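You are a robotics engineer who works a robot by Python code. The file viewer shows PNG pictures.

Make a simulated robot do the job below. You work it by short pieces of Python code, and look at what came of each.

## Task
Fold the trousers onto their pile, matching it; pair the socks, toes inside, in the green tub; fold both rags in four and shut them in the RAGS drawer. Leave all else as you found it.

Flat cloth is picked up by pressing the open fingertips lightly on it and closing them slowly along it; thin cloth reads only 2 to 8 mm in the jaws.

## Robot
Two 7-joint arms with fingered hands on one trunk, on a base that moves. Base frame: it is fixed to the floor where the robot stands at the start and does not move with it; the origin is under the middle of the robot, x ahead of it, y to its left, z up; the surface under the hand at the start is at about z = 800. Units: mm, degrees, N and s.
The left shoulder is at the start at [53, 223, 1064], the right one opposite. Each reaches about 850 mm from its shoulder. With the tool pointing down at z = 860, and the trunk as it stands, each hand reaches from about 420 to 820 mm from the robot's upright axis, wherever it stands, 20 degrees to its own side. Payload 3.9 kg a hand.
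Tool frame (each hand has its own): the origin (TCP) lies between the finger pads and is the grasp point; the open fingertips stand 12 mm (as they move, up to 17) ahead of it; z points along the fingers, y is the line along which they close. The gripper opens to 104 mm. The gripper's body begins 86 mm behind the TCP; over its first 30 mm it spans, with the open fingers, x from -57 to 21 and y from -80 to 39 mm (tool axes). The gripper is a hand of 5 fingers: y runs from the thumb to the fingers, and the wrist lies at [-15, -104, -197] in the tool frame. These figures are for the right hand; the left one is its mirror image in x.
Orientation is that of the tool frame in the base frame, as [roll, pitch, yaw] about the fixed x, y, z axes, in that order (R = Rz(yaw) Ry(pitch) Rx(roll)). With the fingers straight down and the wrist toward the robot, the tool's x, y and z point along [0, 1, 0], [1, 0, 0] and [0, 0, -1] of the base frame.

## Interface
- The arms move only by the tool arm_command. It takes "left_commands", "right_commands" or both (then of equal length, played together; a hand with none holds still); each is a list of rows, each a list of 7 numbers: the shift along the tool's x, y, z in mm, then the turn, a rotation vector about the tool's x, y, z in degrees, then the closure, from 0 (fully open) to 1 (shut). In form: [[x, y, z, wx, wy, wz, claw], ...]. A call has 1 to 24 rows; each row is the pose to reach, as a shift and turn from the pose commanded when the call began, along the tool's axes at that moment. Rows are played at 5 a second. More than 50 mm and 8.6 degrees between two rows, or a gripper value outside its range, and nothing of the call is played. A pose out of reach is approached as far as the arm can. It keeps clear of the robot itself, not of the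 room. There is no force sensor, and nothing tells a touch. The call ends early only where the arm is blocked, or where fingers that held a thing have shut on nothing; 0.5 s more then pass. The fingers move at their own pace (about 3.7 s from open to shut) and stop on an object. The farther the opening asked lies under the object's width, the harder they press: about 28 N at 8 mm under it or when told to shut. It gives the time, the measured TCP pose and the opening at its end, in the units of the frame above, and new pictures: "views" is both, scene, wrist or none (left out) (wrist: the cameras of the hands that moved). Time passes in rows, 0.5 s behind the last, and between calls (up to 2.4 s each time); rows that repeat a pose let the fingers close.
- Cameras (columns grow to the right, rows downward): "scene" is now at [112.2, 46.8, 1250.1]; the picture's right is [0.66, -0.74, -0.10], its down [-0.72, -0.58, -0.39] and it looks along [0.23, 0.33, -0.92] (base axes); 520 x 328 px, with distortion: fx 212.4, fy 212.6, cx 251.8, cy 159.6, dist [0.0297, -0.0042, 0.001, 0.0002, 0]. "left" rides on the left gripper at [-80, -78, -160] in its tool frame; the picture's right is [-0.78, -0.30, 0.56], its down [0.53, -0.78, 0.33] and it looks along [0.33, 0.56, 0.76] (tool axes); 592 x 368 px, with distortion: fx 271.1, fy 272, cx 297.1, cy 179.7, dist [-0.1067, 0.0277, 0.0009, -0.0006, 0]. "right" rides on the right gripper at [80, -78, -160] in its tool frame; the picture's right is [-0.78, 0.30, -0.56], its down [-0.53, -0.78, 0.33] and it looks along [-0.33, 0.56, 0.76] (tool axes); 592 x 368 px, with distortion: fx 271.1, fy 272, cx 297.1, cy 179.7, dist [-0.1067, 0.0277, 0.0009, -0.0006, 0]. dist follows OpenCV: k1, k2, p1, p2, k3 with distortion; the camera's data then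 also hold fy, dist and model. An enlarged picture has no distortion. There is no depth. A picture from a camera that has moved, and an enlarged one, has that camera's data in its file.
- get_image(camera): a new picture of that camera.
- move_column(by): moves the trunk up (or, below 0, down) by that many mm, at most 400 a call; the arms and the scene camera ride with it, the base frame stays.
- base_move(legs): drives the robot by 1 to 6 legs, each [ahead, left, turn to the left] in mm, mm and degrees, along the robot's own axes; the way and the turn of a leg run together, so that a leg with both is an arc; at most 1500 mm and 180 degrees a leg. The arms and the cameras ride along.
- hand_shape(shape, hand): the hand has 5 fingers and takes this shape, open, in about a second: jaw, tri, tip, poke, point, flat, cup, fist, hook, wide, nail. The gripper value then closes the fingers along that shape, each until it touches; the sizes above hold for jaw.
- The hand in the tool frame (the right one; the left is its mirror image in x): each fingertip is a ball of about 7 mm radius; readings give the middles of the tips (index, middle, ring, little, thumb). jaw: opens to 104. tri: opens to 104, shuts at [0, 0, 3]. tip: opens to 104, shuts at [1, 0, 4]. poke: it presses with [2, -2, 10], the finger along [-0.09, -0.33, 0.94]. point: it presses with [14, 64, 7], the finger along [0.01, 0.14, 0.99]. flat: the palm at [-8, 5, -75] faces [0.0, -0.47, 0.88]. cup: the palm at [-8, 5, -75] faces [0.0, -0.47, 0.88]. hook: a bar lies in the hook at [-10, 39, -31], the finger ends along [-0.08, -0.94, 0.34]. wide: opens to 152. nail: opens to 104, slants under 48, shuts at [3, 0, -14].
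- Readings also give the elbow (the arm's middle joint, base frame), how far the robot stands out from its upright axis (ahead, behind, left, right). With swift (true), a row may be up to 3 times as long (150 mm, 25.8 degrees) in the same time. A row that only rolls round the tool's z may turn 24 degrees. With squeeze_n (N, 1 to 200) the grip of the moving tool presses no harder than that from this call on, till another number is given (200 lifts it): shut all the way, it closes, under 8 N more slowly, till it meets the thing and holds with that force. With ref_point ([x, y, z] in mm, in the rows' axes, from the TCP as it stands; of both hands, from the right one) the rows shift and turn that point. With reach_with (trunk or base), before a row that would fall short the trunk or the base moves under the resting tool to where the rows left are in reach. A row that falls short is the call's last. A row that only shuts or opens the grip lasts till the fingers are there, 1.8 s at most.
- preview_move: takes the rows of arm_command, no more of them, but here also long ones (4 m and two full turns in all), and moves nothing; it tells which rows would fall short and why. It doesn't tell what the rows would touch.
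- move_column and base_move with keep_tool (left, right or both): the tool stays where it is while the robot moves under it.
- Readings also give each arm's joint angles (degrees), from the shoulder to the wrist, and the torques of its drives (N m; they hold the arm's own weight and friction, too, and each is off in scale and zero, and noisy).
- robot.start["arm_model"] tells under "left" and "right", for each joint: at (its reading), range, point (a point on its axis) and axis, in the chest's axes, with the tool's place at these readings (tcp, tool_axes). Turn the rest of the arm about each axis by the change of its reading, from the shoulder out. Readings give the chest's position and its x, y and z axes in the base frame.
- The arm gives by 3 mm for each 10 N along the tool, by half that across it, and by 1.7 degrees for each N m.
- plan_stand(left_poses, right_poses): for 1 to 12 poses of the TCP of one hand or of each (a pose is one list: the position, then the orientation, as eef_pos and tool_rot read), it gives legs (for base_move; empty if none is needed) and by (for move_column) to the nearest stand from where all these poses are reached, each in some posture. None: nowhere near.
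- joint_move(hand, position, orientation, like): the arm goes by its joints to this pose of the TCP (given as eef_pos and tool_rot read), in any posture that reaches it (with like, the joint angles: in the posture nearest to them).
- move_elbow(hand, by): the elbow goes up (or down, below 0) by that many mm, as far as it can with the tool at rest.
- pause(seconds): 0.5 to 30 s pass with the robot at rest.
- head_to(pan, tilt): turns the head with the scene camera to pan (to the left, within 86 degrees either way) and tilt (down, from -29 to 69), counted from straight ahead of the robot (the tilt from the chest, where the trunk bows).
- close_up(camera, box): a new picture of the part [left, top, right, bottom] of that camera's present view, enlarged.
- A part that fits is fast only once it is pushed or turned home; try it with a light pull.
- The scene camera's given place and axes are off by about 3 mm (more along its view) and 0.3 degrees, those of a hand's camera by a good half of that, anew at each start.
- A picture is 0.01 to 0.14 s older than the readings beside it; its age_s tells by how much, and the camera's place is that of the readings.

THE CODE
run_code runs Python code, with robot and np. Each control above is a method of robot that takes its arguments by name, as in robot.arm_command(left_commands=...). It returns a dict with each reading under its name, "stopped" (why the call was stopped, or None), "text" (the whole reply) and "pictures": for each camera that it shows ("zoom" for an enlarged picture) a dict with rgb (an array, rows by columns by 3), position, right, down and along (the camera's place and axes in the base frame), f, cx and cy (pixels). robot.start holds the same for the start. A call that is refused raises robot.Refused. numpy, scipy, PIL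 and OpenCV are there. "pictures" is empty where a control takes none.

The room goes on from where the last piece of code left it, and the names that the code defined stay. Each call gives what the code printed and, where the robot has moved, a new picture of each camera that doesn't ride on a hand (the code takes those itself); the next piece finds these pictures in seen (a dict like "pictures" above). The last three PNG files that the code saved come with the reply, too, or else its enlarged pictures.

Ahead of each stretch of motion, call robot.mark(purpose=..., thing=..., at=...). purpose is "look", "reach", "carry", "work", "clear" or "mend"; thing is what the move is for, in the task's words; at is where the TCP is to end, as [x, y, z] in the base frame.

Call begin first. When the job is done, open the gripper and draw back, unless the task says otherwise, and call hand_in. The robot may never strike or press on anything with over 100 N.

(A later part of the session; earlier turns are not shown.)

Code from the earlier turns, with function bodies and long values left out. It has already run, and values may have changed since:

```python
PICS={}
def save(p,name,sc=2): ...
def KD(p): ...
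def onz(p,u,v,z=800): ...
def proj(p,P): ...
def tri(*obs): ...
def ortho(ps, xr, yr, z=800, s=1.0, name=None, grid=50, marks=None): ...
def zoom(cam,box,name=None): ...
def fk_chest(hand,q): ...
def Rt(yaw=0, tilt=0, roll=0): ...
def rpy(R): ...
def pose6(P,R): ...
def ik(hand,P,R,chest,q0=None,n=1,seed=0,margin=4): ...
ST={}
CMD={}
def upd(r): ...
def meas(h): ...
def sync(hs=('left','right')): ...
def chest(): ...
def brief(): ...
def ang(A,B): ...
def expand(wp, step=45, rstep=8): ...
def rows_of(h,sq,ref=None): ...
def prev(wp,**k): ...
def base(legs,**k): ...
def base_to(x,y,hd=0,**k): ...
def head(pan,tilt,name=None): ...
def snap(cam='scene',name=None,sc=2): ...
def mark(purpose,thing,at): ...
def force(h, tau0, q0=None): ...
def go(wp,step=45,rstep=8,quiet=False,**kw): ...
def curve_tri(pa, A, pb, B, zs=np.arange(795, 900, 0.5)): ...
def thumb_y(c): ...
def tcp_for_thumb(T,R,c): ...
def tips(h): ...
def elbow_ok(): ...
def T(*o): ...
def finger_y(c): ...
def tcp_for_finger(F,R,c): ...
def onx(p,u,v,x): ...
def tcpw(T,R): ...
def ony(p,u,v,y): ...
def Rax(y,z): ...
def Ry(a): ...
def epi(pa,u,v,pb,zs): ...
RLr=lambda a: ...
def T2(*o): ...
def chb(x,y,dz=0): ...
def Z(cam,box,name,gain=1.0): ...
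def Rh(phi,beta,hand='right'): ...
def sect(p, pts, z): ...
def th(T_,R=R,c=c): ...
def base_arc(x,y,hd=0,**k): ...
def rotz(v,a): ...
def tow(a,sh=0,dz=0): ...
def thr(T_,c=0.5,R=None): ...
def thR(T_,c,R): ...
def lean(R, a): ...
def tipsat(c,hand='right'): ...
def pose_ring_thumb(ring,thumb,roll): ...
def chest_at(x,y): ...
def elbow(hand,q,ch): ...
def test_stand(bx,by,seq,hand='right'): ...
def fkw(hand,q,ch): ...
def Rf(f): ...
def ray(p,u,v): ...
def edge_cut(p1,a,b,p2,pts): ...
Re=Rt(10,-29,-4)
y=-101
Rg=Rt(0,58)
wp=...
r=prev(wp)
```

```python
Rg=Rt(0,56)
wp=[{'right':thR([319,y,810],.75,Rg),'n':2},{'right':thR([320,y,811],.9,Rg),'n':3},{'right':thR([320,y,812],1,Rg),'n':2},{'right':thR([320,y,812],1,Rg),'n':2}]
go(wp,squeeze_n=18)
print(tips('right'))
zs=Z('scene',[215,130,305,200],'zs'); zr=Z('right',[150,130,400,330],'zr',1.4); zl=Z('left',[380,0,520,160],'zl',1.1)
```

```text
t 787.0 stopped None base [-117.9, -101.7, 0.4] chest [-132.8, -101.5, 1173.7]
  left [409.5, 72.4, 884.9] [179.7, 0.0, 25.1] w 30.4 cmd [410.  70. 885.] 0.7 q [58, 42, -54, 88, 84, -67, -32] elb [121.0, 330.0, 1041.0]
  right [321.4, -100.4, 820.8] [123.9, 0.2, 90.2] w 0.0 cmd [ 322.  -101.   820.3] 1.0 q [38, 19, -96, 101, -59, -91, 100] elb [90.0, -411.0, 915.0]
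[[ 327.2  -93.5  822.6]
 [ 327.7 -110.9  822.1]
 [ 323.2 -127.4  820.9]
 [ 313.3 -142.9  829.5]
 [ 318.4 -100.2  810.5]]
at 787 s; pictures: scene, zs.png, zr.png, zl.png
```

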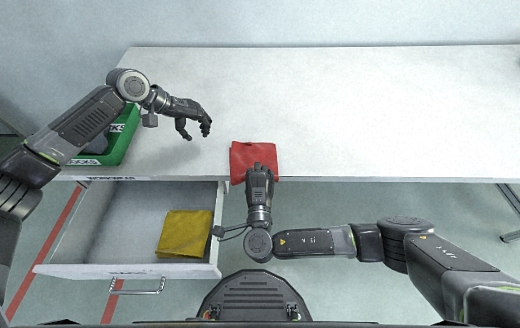

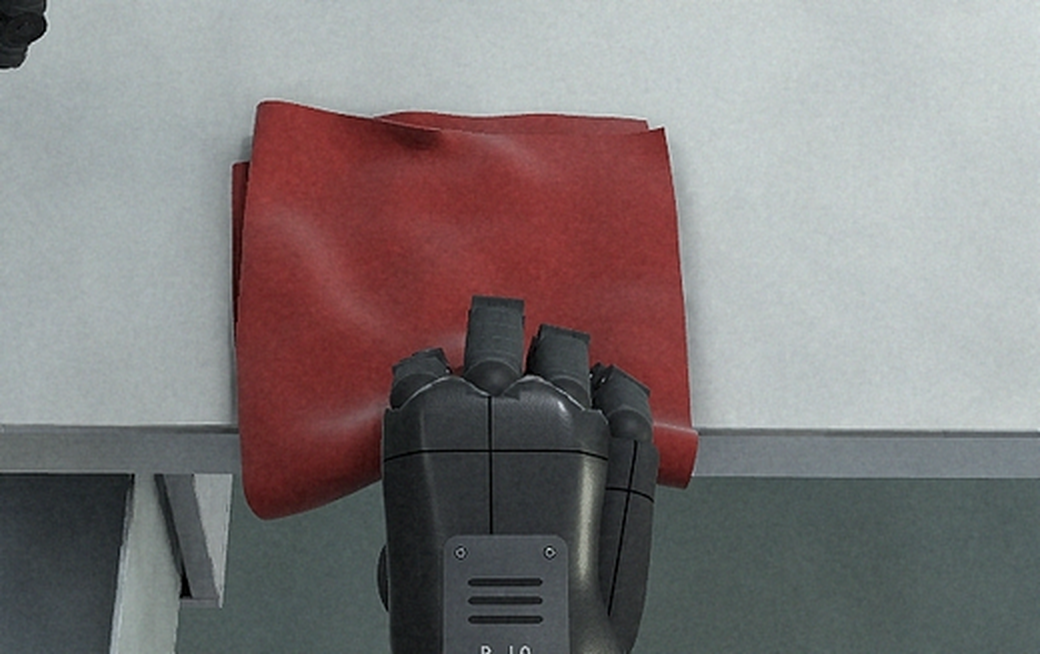

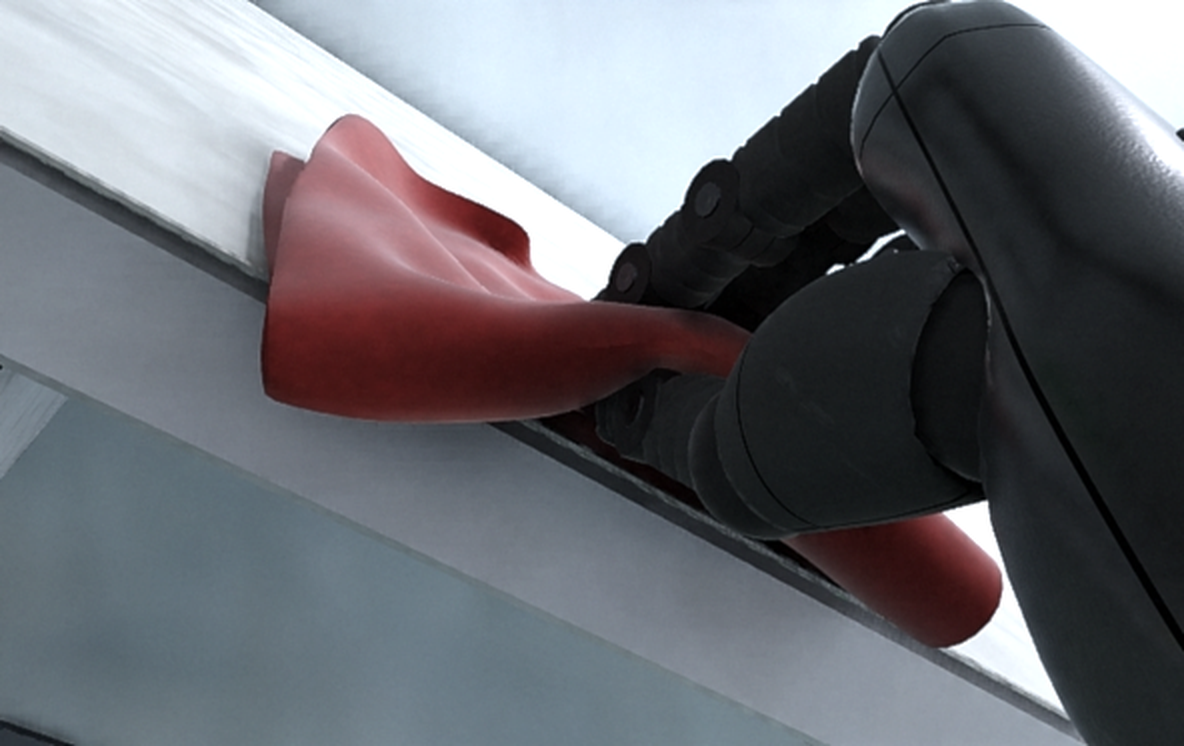

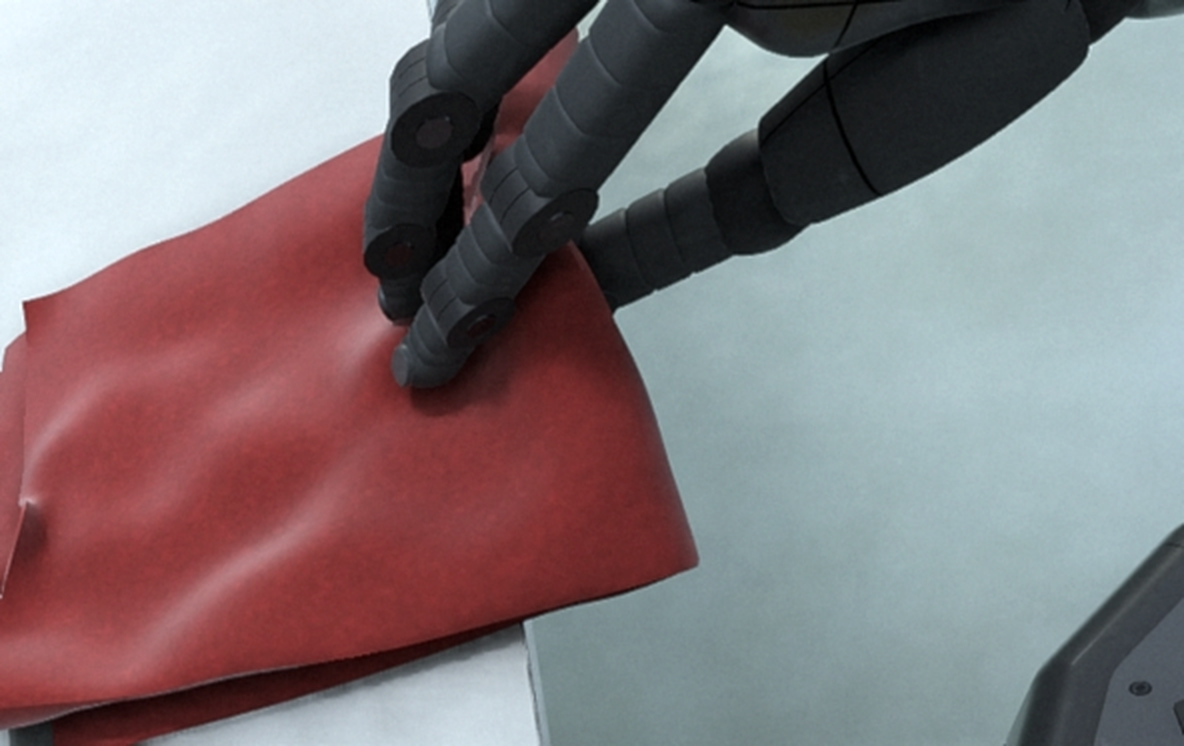

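```python
y=-101
liftR=[([292,y,868],Rt(0,45),1),([268,y,925],Rt(0,30),1),([268,-70,955],Rt(18,22),1),([280,20,958],Rt(55,20),1),([290,130,955],Rt(88,20),1)]
lay=[([195,400,800],Rt(90,20),1),([195,385,745],Rt(90,22),1),([195,330,690],Rt(90,24),1),([195,265,640],Rt(90,25),1),([195,250,660],Rt(90,20),.6),([195,250,800],Rt(80,10),.6)]
x0,y0,_=ST['robot x, y, heading']
for st in [(-215,100),(-200,140),(-175,204)]:
    d=np.array([x0-st[0],y0-st[1],0])
    seq=[[np.array(P,float),R,c] for P,R,c in liftR]+[[np.array(P,float)+d,R,c] for P,R,c in lay]
    print(st,robot.preview_move(right_commands=rows_of('right',seq))['text'].split('\n')[0])
    Lp=[([300,150,900],Rt(-50,20),.8),([215,340,880],Rt(-35,45),.9)]
    push=[([30,500,850],Rt(-15,55),1),([20,st[1]+223,720],Rt(0,60),1),([45,st[1]+223,690],Rt(0,60),1),([180,st[1]+223,690],Rt(0,60),1),([322,st[1]+223,690],Rt(0,60),1)]
    seq=[[np.array(P,float),R,c] for P,R,c in Lp]+[[np.array(P,float)+d,R,c] for P,R,c in push]
    print('   L',robot.preview_move(left_commands=rows_of('left',seq))['text'].split('\n')[0])
```

```text
(-215, 100) every row is in reach
   L every row is in reach
(-200, 140) every row is in reach
   L left hand would fall short: row 4 (row 4: the arm would meet the robot's body; short by 10.0 mm and 1.0 degrees; another posture of the arm reaches the last pose; with reach_with the robot looks for a place from which the rows are in reach)
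(-175, 204) every row is in reach
   L every row is in reach
at 787 s; pictures: scene
```

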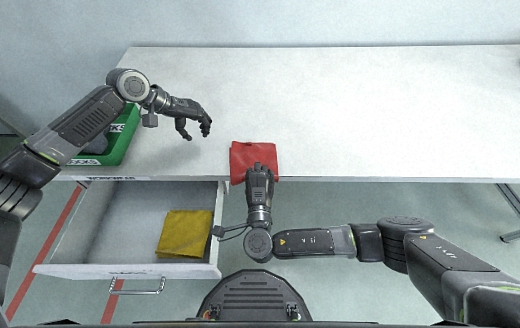

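```python
wp=[{'right':liftR[0],'left':([360,110,895],Rt(-57,10),.75),'n':3},
    {'right':liftR[1],'left':([290,200,900],Rt(-46,26),.85),'n':3},
    {'right':liftR[2],'left':([215,340,880],Rt(-35,45),.9),'n':4},
    {'right':liftR[3],'n':6},{'right':liftR[4],'n':6}]
r=prev(wp)
if 'every row' in r['text']:
    mark('carry','red rag',[195,265,640])
    go(wp)
    l=snap('left','l'); r=snap('right','r'); zs=Z('scene',[130,90,300,220],'zs')
```

```text
22 rows: every row is in reach
left fingertips at the last pose, as now bent (base frame): [[226.0, 326.0, 893.0], [236.0, 340.0, 893.0], [244.0, 355.0, 896.0], [246.0, 371.0, 906.0], [203.0, 350.0, 862.0]]
right fingertips at the last pose, as now bent (base frame): [[281.0, 135.0, 952.0], [301.0, 136.0, 953.0], [318.0, 130.0, 954.0], [333.0, 127.0, 967.0], [291.0, 124.0, 949.0]]
t 794.9 stopped None base [-117.9, -101.7, 0.4] chest [-134.2, -99.8, 1174.2]
  left [214.5, 341.9, 880.0] [134.8, 0.2, 55.0] w 10.1 cmd [215. 340. 880.] 0.9 q [-34, 41, 39, 98, 133, -58, -87] elb [-224.0, 343.0, 970.0]
  right [289.6, 130.9, 955.0] [159.9, 0.1, 177.8] w 0.0 cmd [290. 130. 955.] 1.0 q [66, 2, -69, 85, 75, -50, -17] elb [203.0, -316.0, 1032.0]
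at 796 s; pictures: scene, l.png, r.png, zs.png
```

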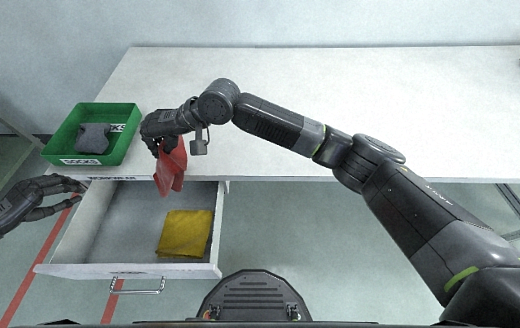

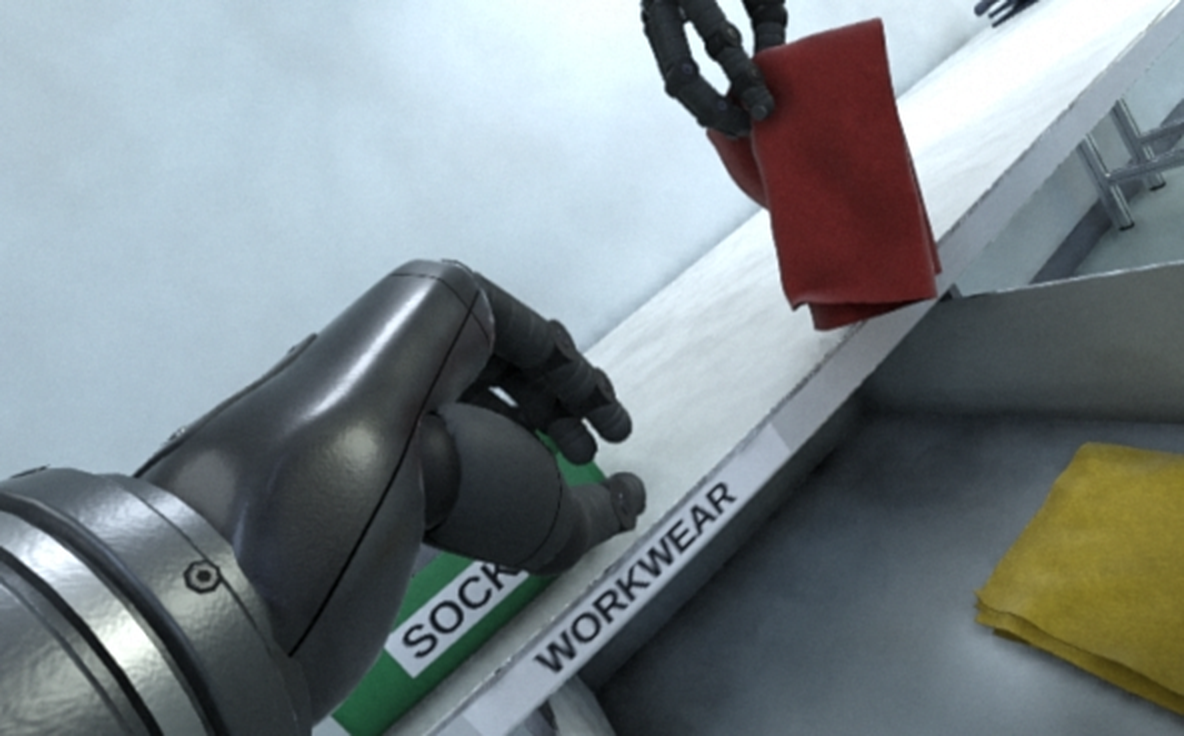

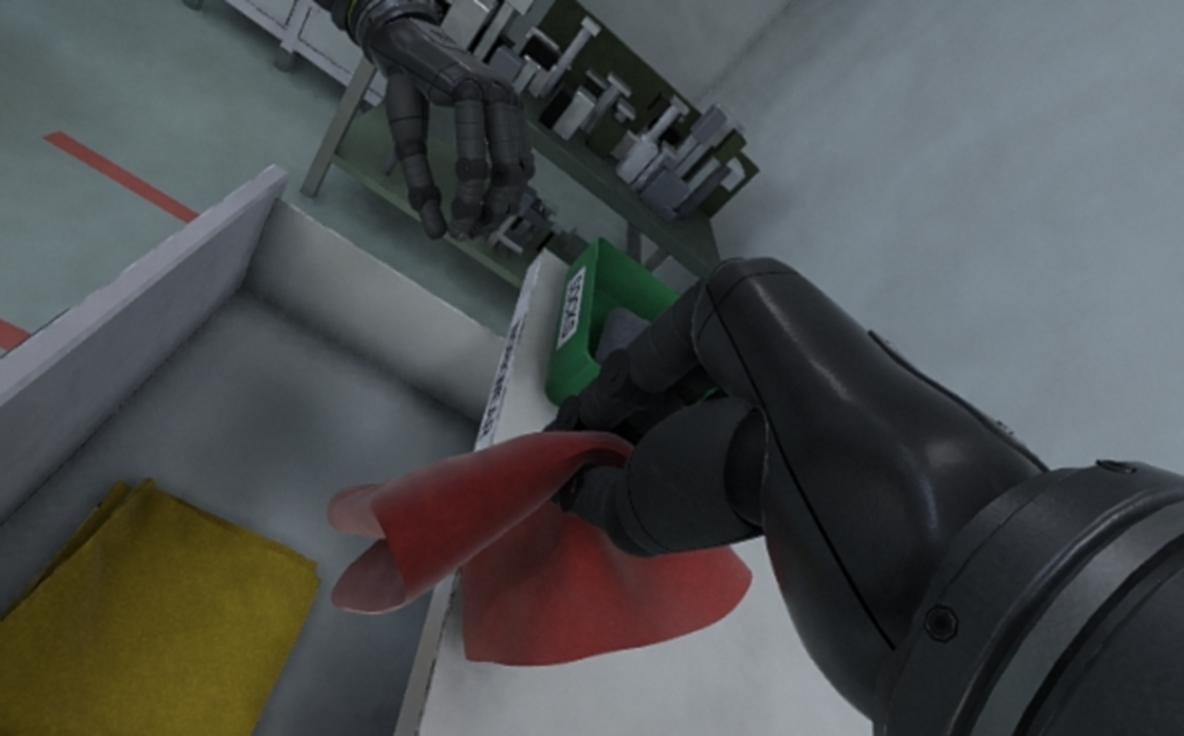

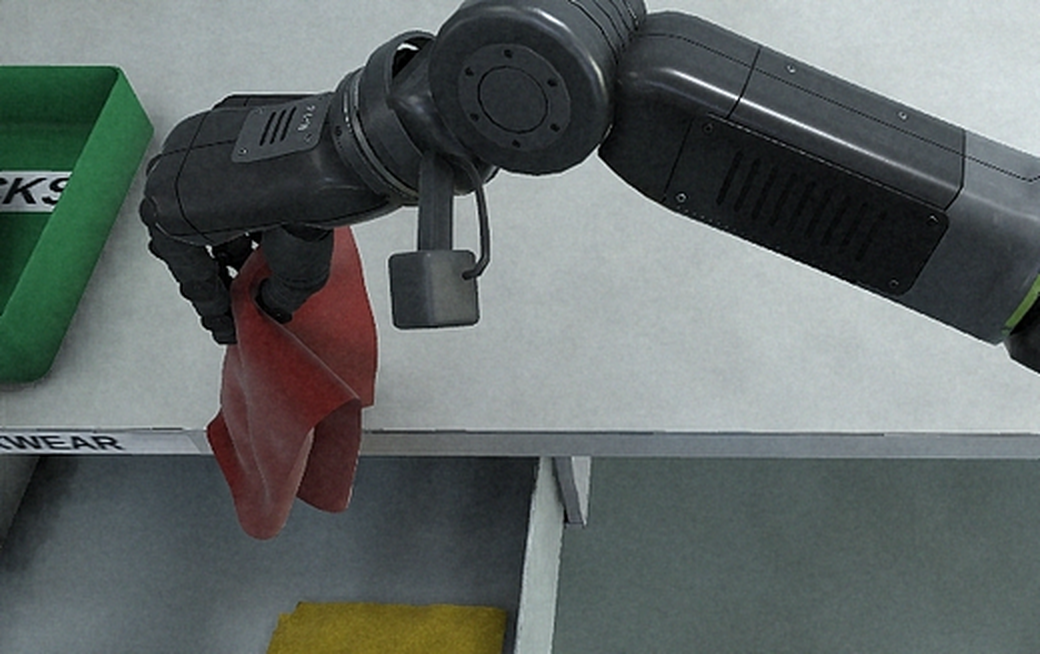

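```python
zl=Z('left',[335,0,490,175],'zl',1.6); zr=Z('right',[150,190,400,350],'zr',1.9); zs=Z('scene',[140,125,200,205],'zs',1.2)
```

```text
at 796 s; pictures: zl.png, zr.png, zs.png
```

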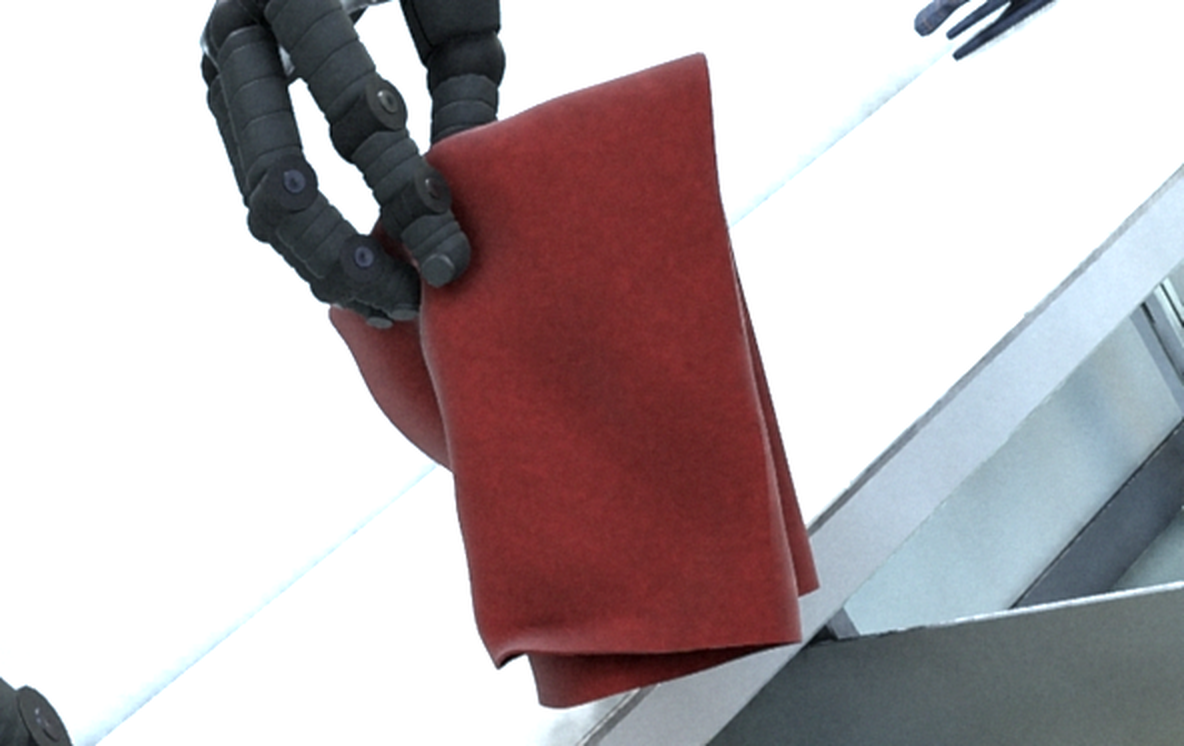

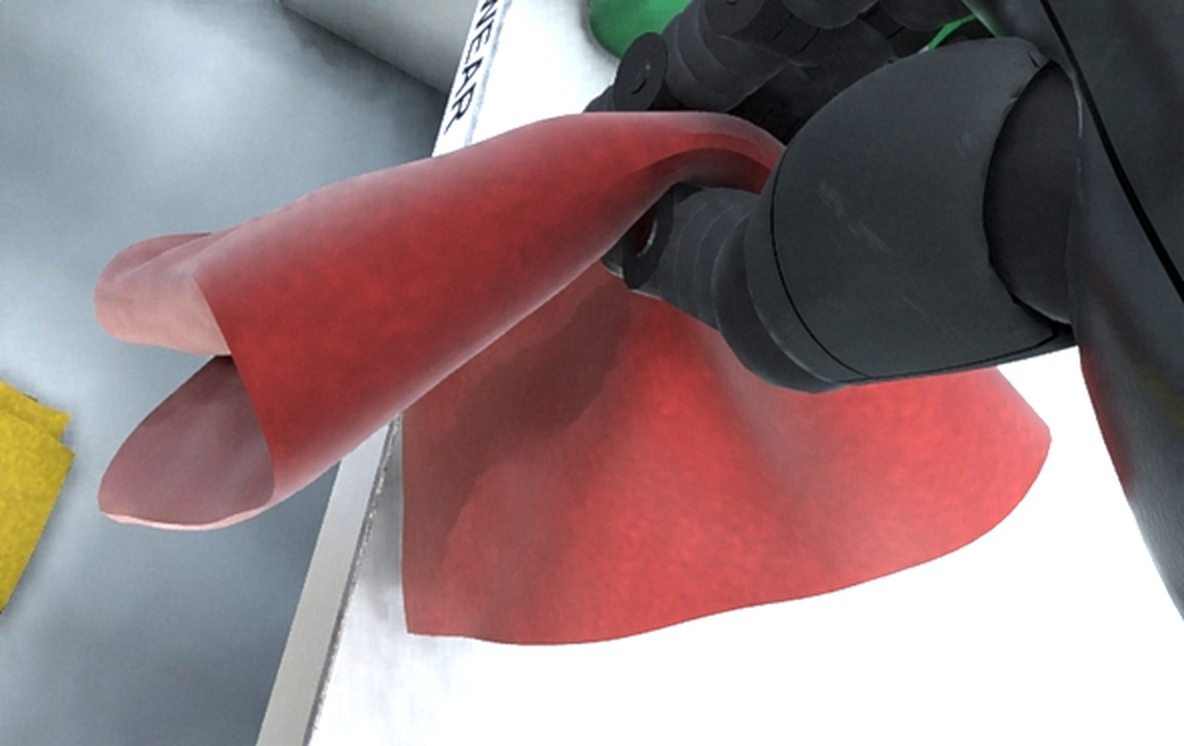

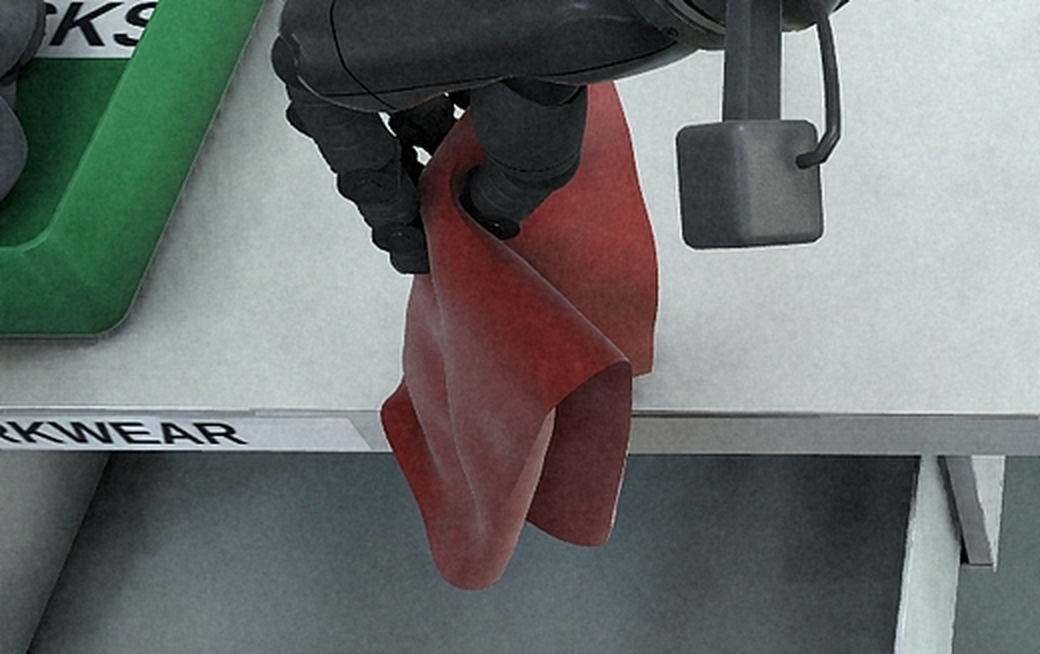

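```python
print('far bottom',T2((zr,407,632),(zs,652,372)))
print('near top',T2((zl,703,55),(zs,628,362),(zr,272,490)))
print('near bottom A',T2((zl,800,640),(zs,470,588),(zr,97,300)))
print('near bottom B',T2((zl,818,588),(zs,600,545),(zr,100,505)))
print('ridge bottom',T2((zl,499,667),(zs,382,412)))
print('far top',T2((zl,332,310),(zr,1050,437)))
```

```text
far bottom (array([316.1,  98.7, 836.6]), [1.2, 1.2])
near top (array([244.7,  63.6, 951.5]), [0.2, 0.5, 0.5])
near bottom A (array([236.2, 150.3, 817.7]), [0.4, 1.7, 1.4])
near bottom B (array([256.2, 112.1, 812.8]), [0.6, 1.4, 1.5])
ridge bottom (array([293.1, 187.4, 845.7]), [0.8, 0.8])
far top (array([364.8, 111.2, 964.1]), [0.2, 0.2])
at 796 s; pictures: none, as the robot has not moved
```

```python
s0=PICS['s.png']; print('bench',onz(s0,85/2,175/2,800),onz(s0,190/2,297/2,0),onz(s0,0,395/2,0))
mark('carry','red rag',[195,350,638])
base_arc(-175,215,0,keep_tool='right')
sync(['left','right']) if False else None
print(CMD['right'][0],CMD['left'][0])
l=snap('left','l'); r=snap('right','r')
```

```text
bench [ 701.4 1101.6  800. ] [1008.7 1488.1    0. ] [ 574.6 1934.7    0. ]
t 803.0 stopped None base [-172.5, 212.2, -0.0] chest [-189.7, 214.3, 1174.8]
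  left [163.2, 654.7, 880.0] [134.8, 0.2, 54.5] w 10.1 cmd [163.2 654.7 880. ] 0.9 q [-33, 41, 39, 97, 133, -58, -87] elb [-274.0, 660.0, 970.0]
  right [290.0, 128.8, 955.5] [159.9, 0.1, 177.8] w 0.0 cmd [290.  128.8 955.5] 1.0 q [58, 42, -52, 95, 108, -65, -51] elb [64.0, -219.0, 1040.0]
[290.  128.8 955.5] [163.2 654.7 880. ]
at 804 s; pictures: scene, l.png, r.png
```

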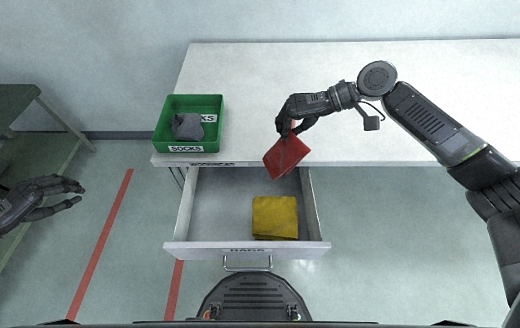

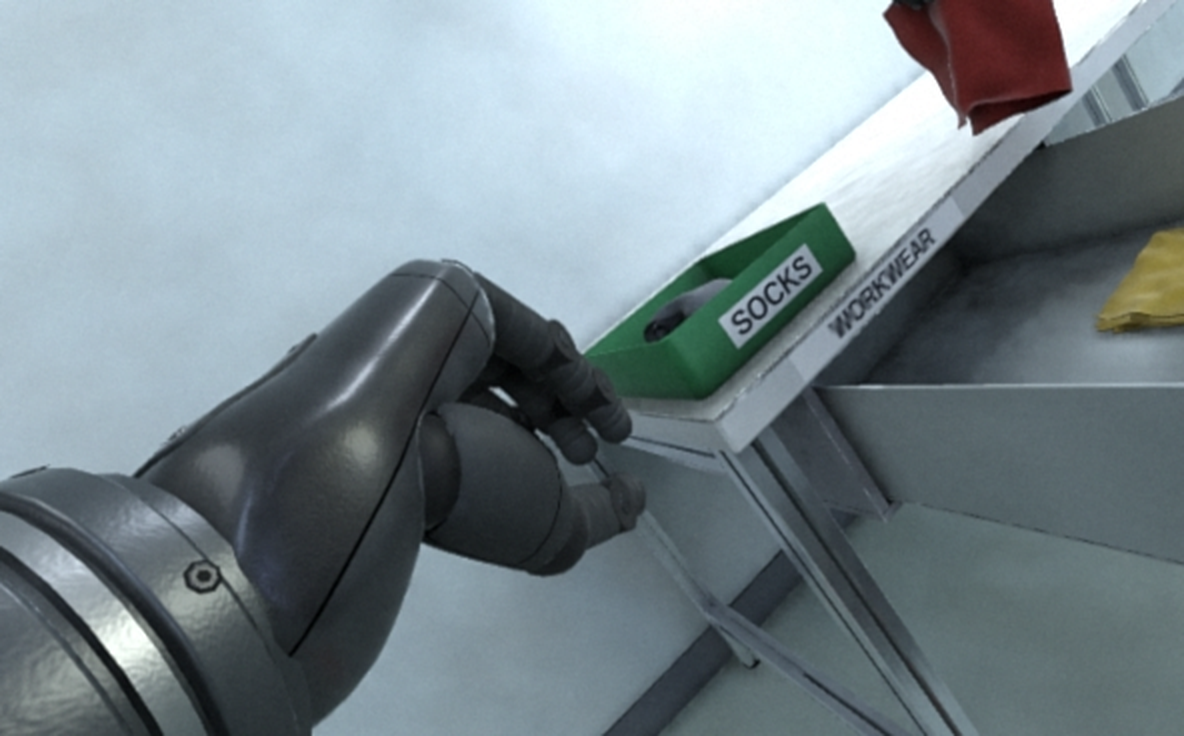

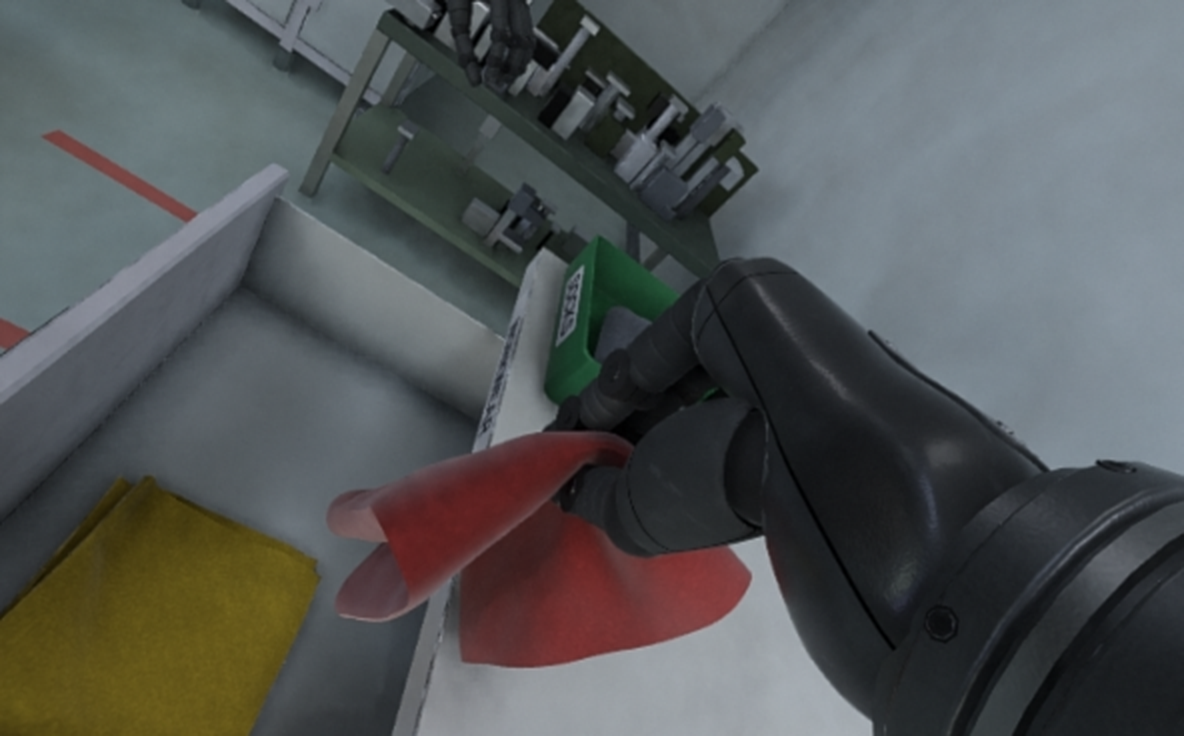

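```python
wp=[{'right':([235,175,945],Rt(90,5),1),'n':3},{'right':([203,225,895],Rt(92,-14),1),'n':4},{'right':([200,265,800],Rt(94,-28),1),'n':4}]
wp2=[{'right':([200,300,730],Rt(94,-30),1)},{'right':([200,335,675],Rt(92,-30),1)},{'right':([200,352,640],Rt(90,-28),1)}]
r=prev(wp+wp2)
if 'every row' in r['text']:
    go(wp)
    l=snap('left','l'); r=snap('right','r'); zs=Z('scene',[185,140,305,250],'zs',1.2)
```

```text
16 rows: every row is in reach
right fingertips at the last pose, as now bent (base frame): [[191.0, 352.0, 636.0], [211.0, 354.0, 635.0], [228.0, 352.0, 639.0], [243.0, 360.0, 650.0], [202.0, 343.0, 642.0]]
t 806.2 stopped None base [-172.4, 212.1, -0.0] chest [-189.4, 216.1, 1174.7]
  left [163.4, 654.9, 879.9] [134.8, 0.2, 54.5] w 10.1 cmd [163.2 654.7 880. ] 0.9 q [-34, 41, 39, 98, 133, -58, -87] elb [-274.0, 660.0, 970.0]
  right [200.2, 265.4, 799.7] [-152.1, -0.2, -176.0] w 0.0 cmd [200. 265. 800.] 1.0 q [68, 7, -88, 88, 68, -80, -14] elb [148.0, -31.0, 1039.0]
at 807 s; pictures: scene, l.png, r.png, zs.png
```

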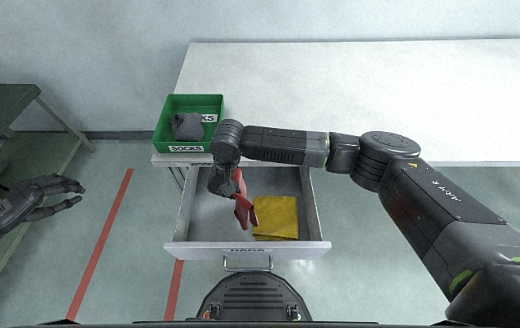

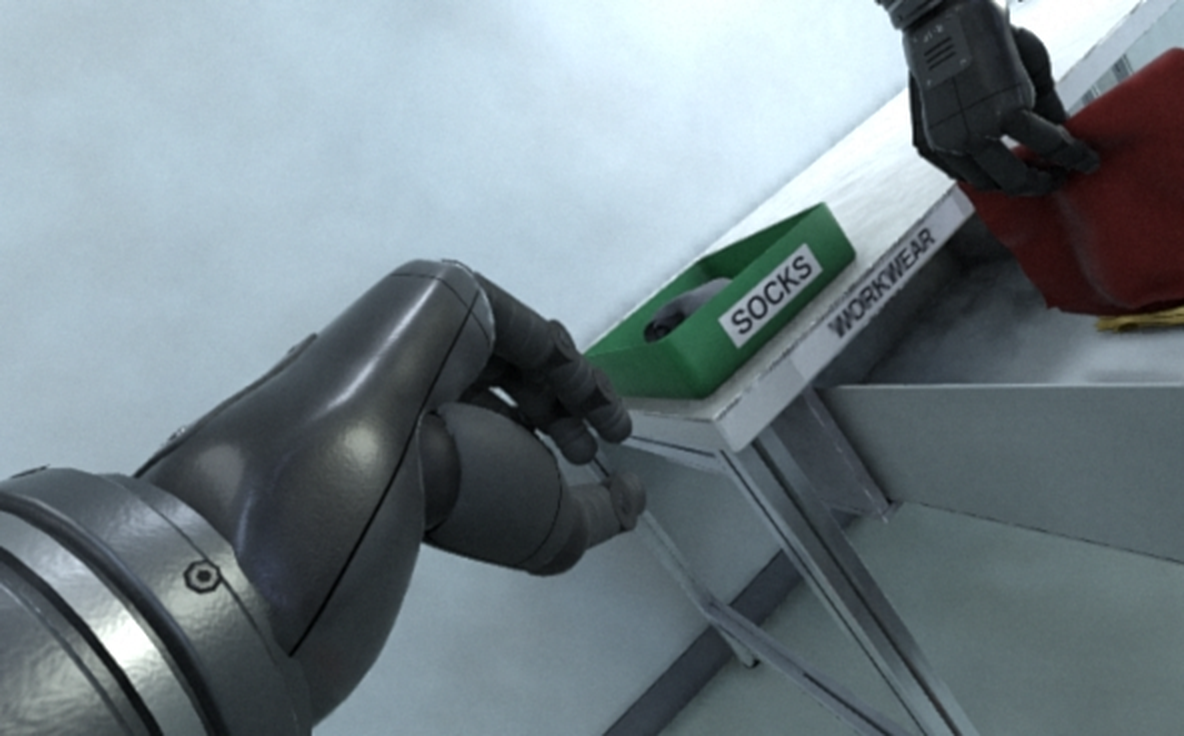

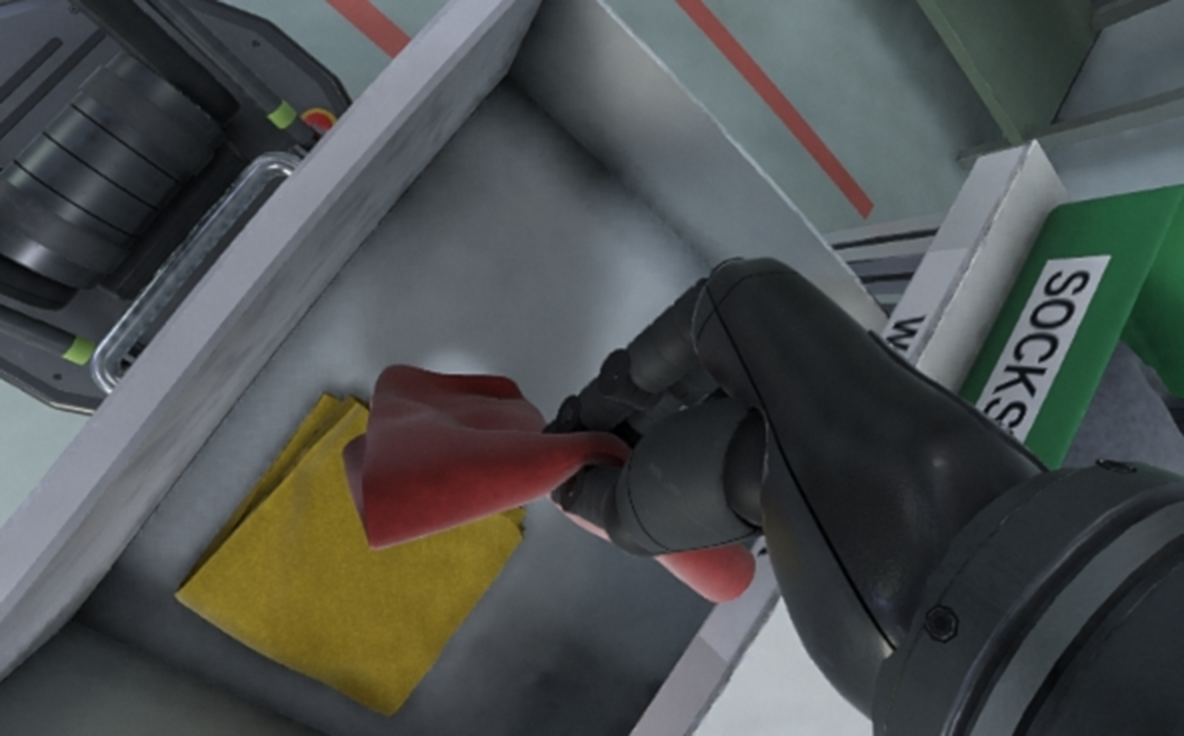

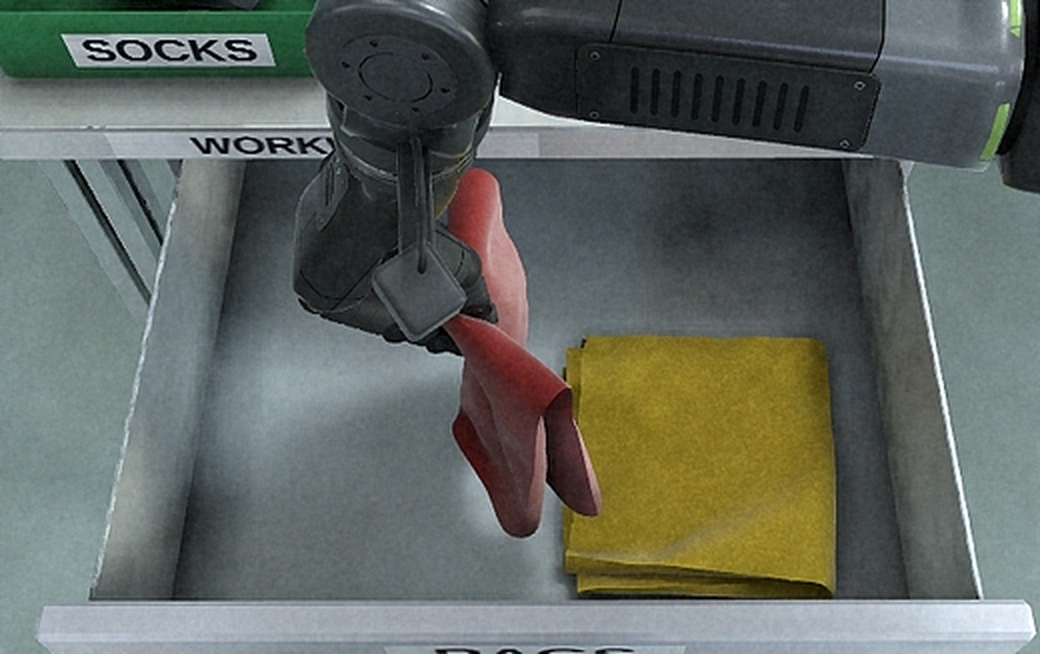

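```python
print('A',T2((zs,522,535),(r,385,368)))
print('B',T2((zs,595,514),(r,345,455)))
print('keel',T2((zs,455,425),(r,512,380)))
print('far loose',T2((l,1050,307),(zs,500,345)))
print('yellow',onz(zs,567/2,350/2,626),onz(zs,567/2,570/2,630),onz(r,524/2,510/2,626),onz(r,352/2,397/2,632))
print('left wall',onz(r,508/2,75/2,621))
zl=Z('left',[470,20,592,175],'zl',1.8)
```

```text
A (array([134. , 238.6, 676.4]), [4.7, 4.7])
B (array([143.1, 195.3, 685.7]), [1.4, 1.4])
keel (array([184.1, 273.7, 711.4]), [3.1, 3.1])
far loose (array([261.7, 252.4, 673.7]), [10.4, 10.4])
yellow [270.  208.1 626. ] [130.3 209.2 630. ] [263.8 213.8 626. ] [129.  214.4 632. ]
left wall [ 78.7 438.  621. ]
at 807 s; pictures: zl.png
```

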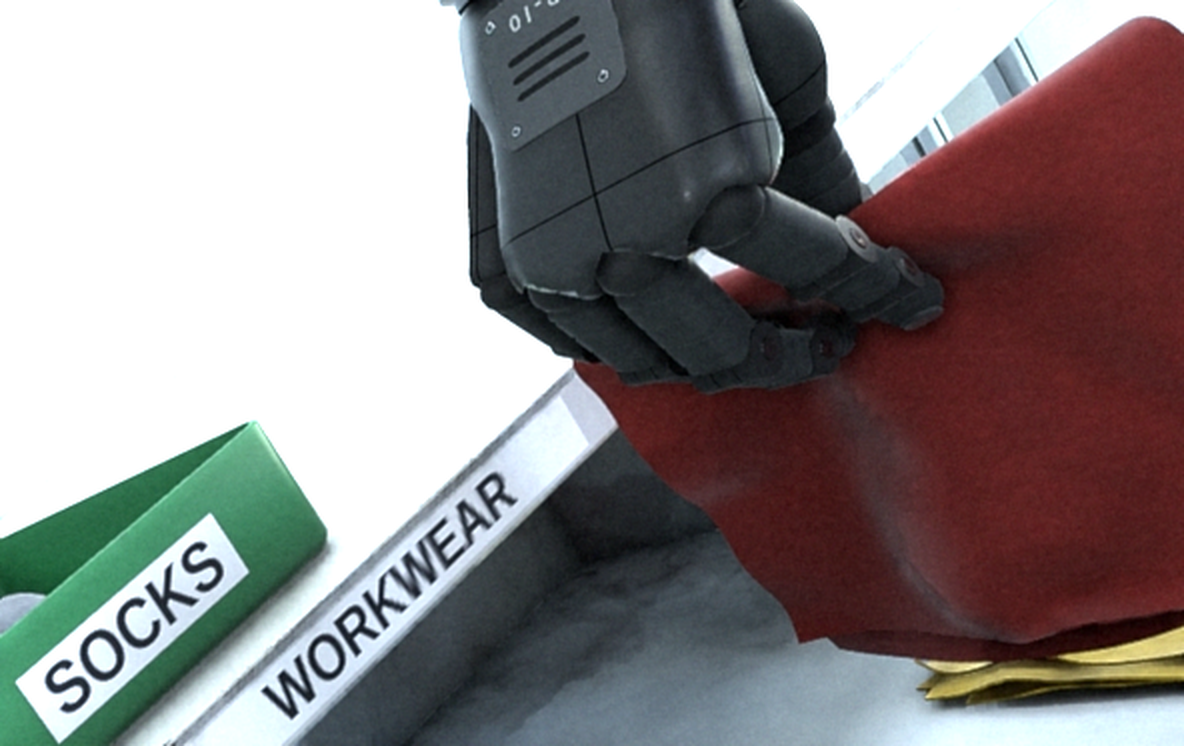

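```python
wp=[{'right':([200,246,752],Rt(95,-28),1),'n':3},{'right':([200,285,733],Rt(95,-29),1),'n':3},{'right':([200,325,698],Rt(95,-29),1),'n':3},{'right':([200,349,660],Rt(95,-28),1),'n':3}]
r=prev(wp)
if 'every row' in r['text']:
    go(wp)
    r=snap('right','r'); zs=Z('scene',[175,160,295,250],'zs',1.3)
```

```text
12 rows: every row is in reach
right fingertips at the last pose, as now bent (base frame): [[192.0, 348.0, 656.0], [211.0, 352.0, 655.0], [229.0, 351.0, 659.0], [243.0, 360.0, 670.0], [203.0, 341.0, 661.0]]
t 809.7 stopped None base [-172.4, 212.1, -0.0] chest [-189.7, 217.0, 1174.7]
  left [163.1, 655.2, 879.7] [134.8, 0.2, 54.5] w 10.1 cmd [163.2 654.7 880. ] 0.9 q [-34, 41, 39, 98, 133, -58, -87] elb [-275.0, 660.0, 970.0]
  right [200.2, 349.3, 659.7] [-151.9, -0.1, -175.2] w 0.0 cmd [200. 349. 660.] 1.0 q [55, -14, -92, 49, 61, -65, -27] elb [98.0, 88.0, 983.0]
at 810 s; pictures: scene, r.png, zs.png
```

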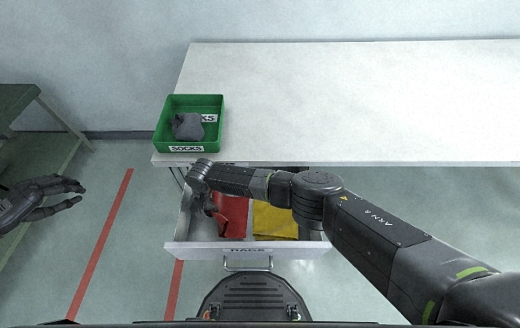

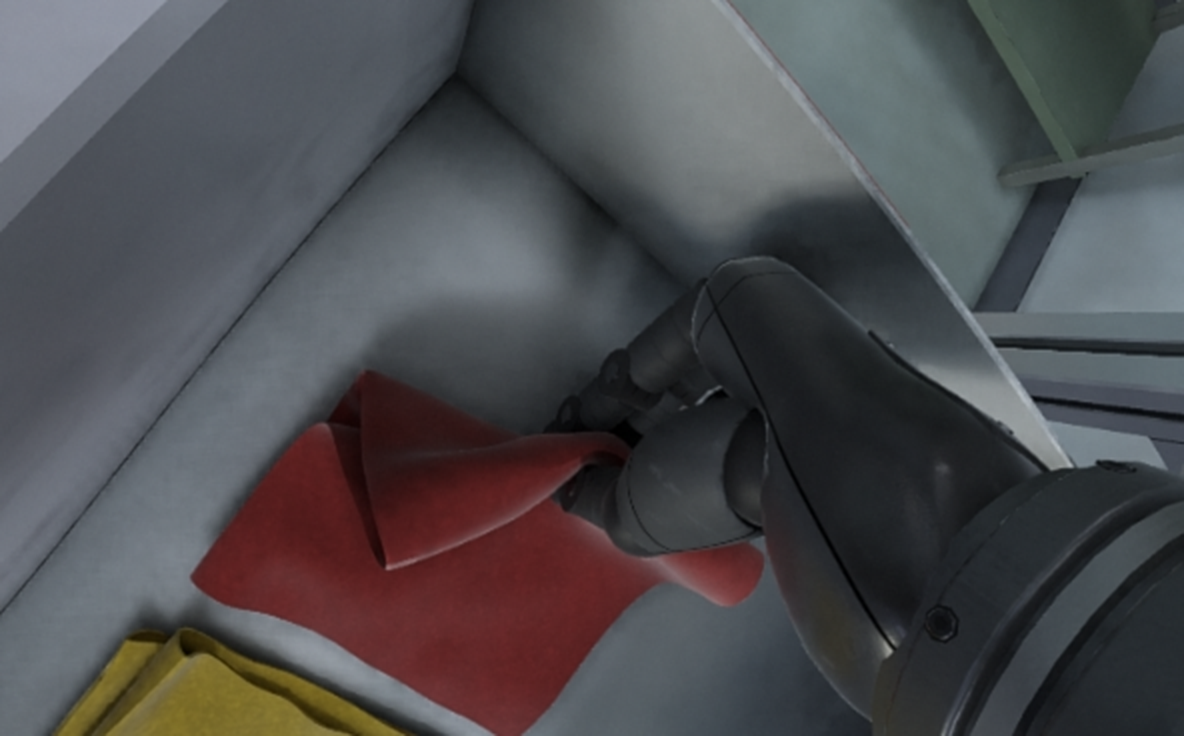

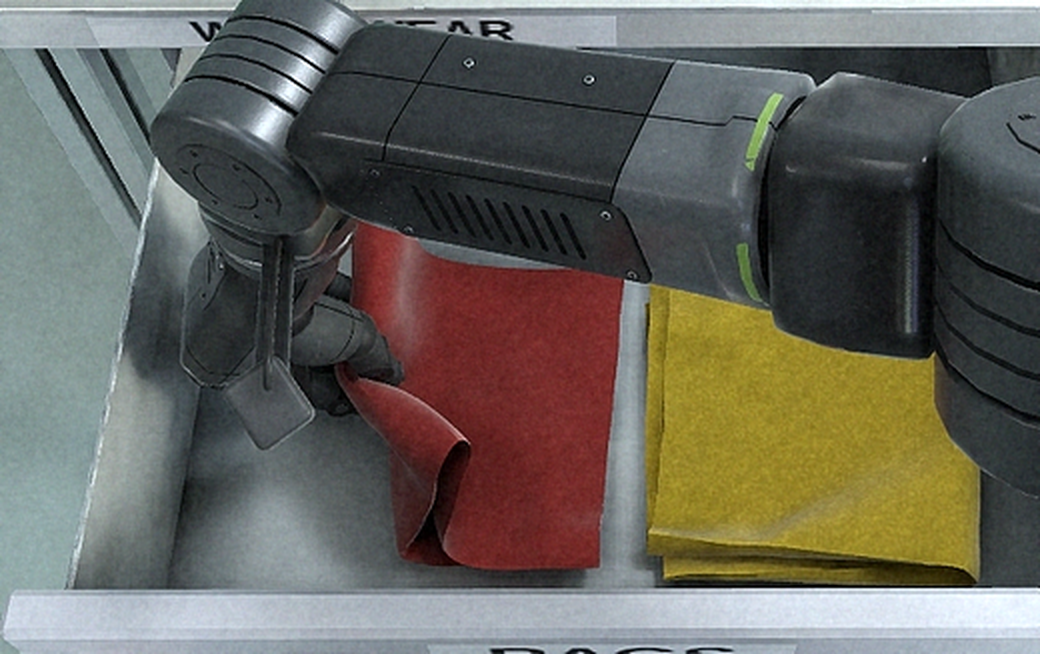

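```python
print('corner',T2((r,385,568),(zs,468,445)))
print('hinge out',T2((r,365,372),(zs,402,558)),'hinge in',T2((r,323,425),(zs,450,562)))
print('end near',T2((r,192,578),(zs,599,567)))
print('far fold corner',onz(r,745/2,595/2,670),onz(r,745/2,595/2,680))
zr=Z('right',[80,160,400,368],'zr',1.8)
```

```text
corner (array([160.4, 292.3, 685.6]), [1.2, 1.2])
hinge out (array([125.3, 326.6, 634. ]), [1.9, 1.9]) hinge in (array([124.7, 303.6, 631.5]), [0.9, 0.9])
end near (array([121.7, 234.3, 630. ]), [1.7, 1.7])
far fold corner [287.  343.6 670. ] [277. 344. 680.]
at 810 s; pictures: zr.png
```

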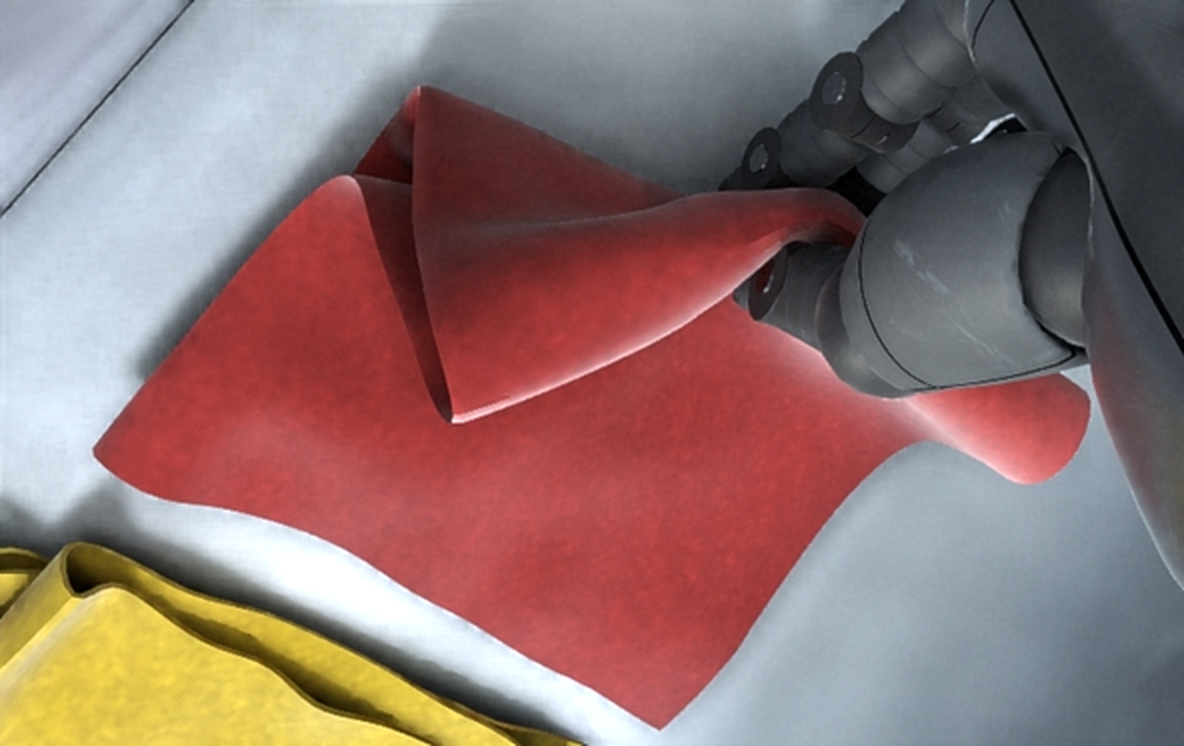

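```python
wp=[{'right':([200,352,646],Rt(72,-23),1),'n':4},
    {'right':thR([198,346,646],.85,Rt(74,-15)),'n':3},{'right':thR([196,346,645],.63,Rt(78,-3)),'n':4},{'right':thR([196,346,645],.63,Rt(78,-3))}]
for w in wp:
    P,R,c=w['right']; pts=np.array([[24,39,-95],[-57,39,-95],[24,30,-116],[15,8+52*(1-c)+22,-45]]); print(P.round(),(P+pts@R.T)[:,1].round())
r=prev(wp)
if 'every row' in r['text']:
    go(wp)
    r=snap('right','r'); zs=Z('scene',[175,160,295,250],'zs',1.3)
```

```text
Traceback (most recent call last):
  File "code282", line 4, in <module>
    P,R,c=w['right']; pts=np.array([[24,39,-95],[-57,39,-95],[24,30,-116],[15,8+52*(1-c)+22,-45]]); print(P.round(),(P+pts@R.T)[:,1].round())
                                                                                                          ^^^^^^^
AttributeError: 'list' object has no attribute 'round'. Did you mean: 'count'?
at 810 s; pictures: none, as the robot has not moved
```

```python
for w in wp:
    P,R,c=w['right']; P=np.array(P,float); pts=np.array([[24,39,-95],[-57,39,-95],[24,30,-116],[15,8+52*(1-c)+22,-45]]); print(P.round(),(P+pts@R.T)[:,1].round())
r_=prev(wp)
```

```text
[200. 352. 646.] [429. 404. 429. 400.]
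[202. 361. 645.] [428. 406. 425. 412.]
[202. 373. 647.] [421. 404. 413. 426.]
[202. 373. 647.] [421. 404. 413. 426.]
12 rows: every row is in reach
right fingertips at the last pose, as now bent (base frame): [[194.0, 377.0, 642.0], [214.0, 374.0, 642.0], [230.0, 367.0, 646.0], [245.0, 367.0, 658.0], [203.0, 365.0, 644.0]]
at 810 s; pictures: scene
```

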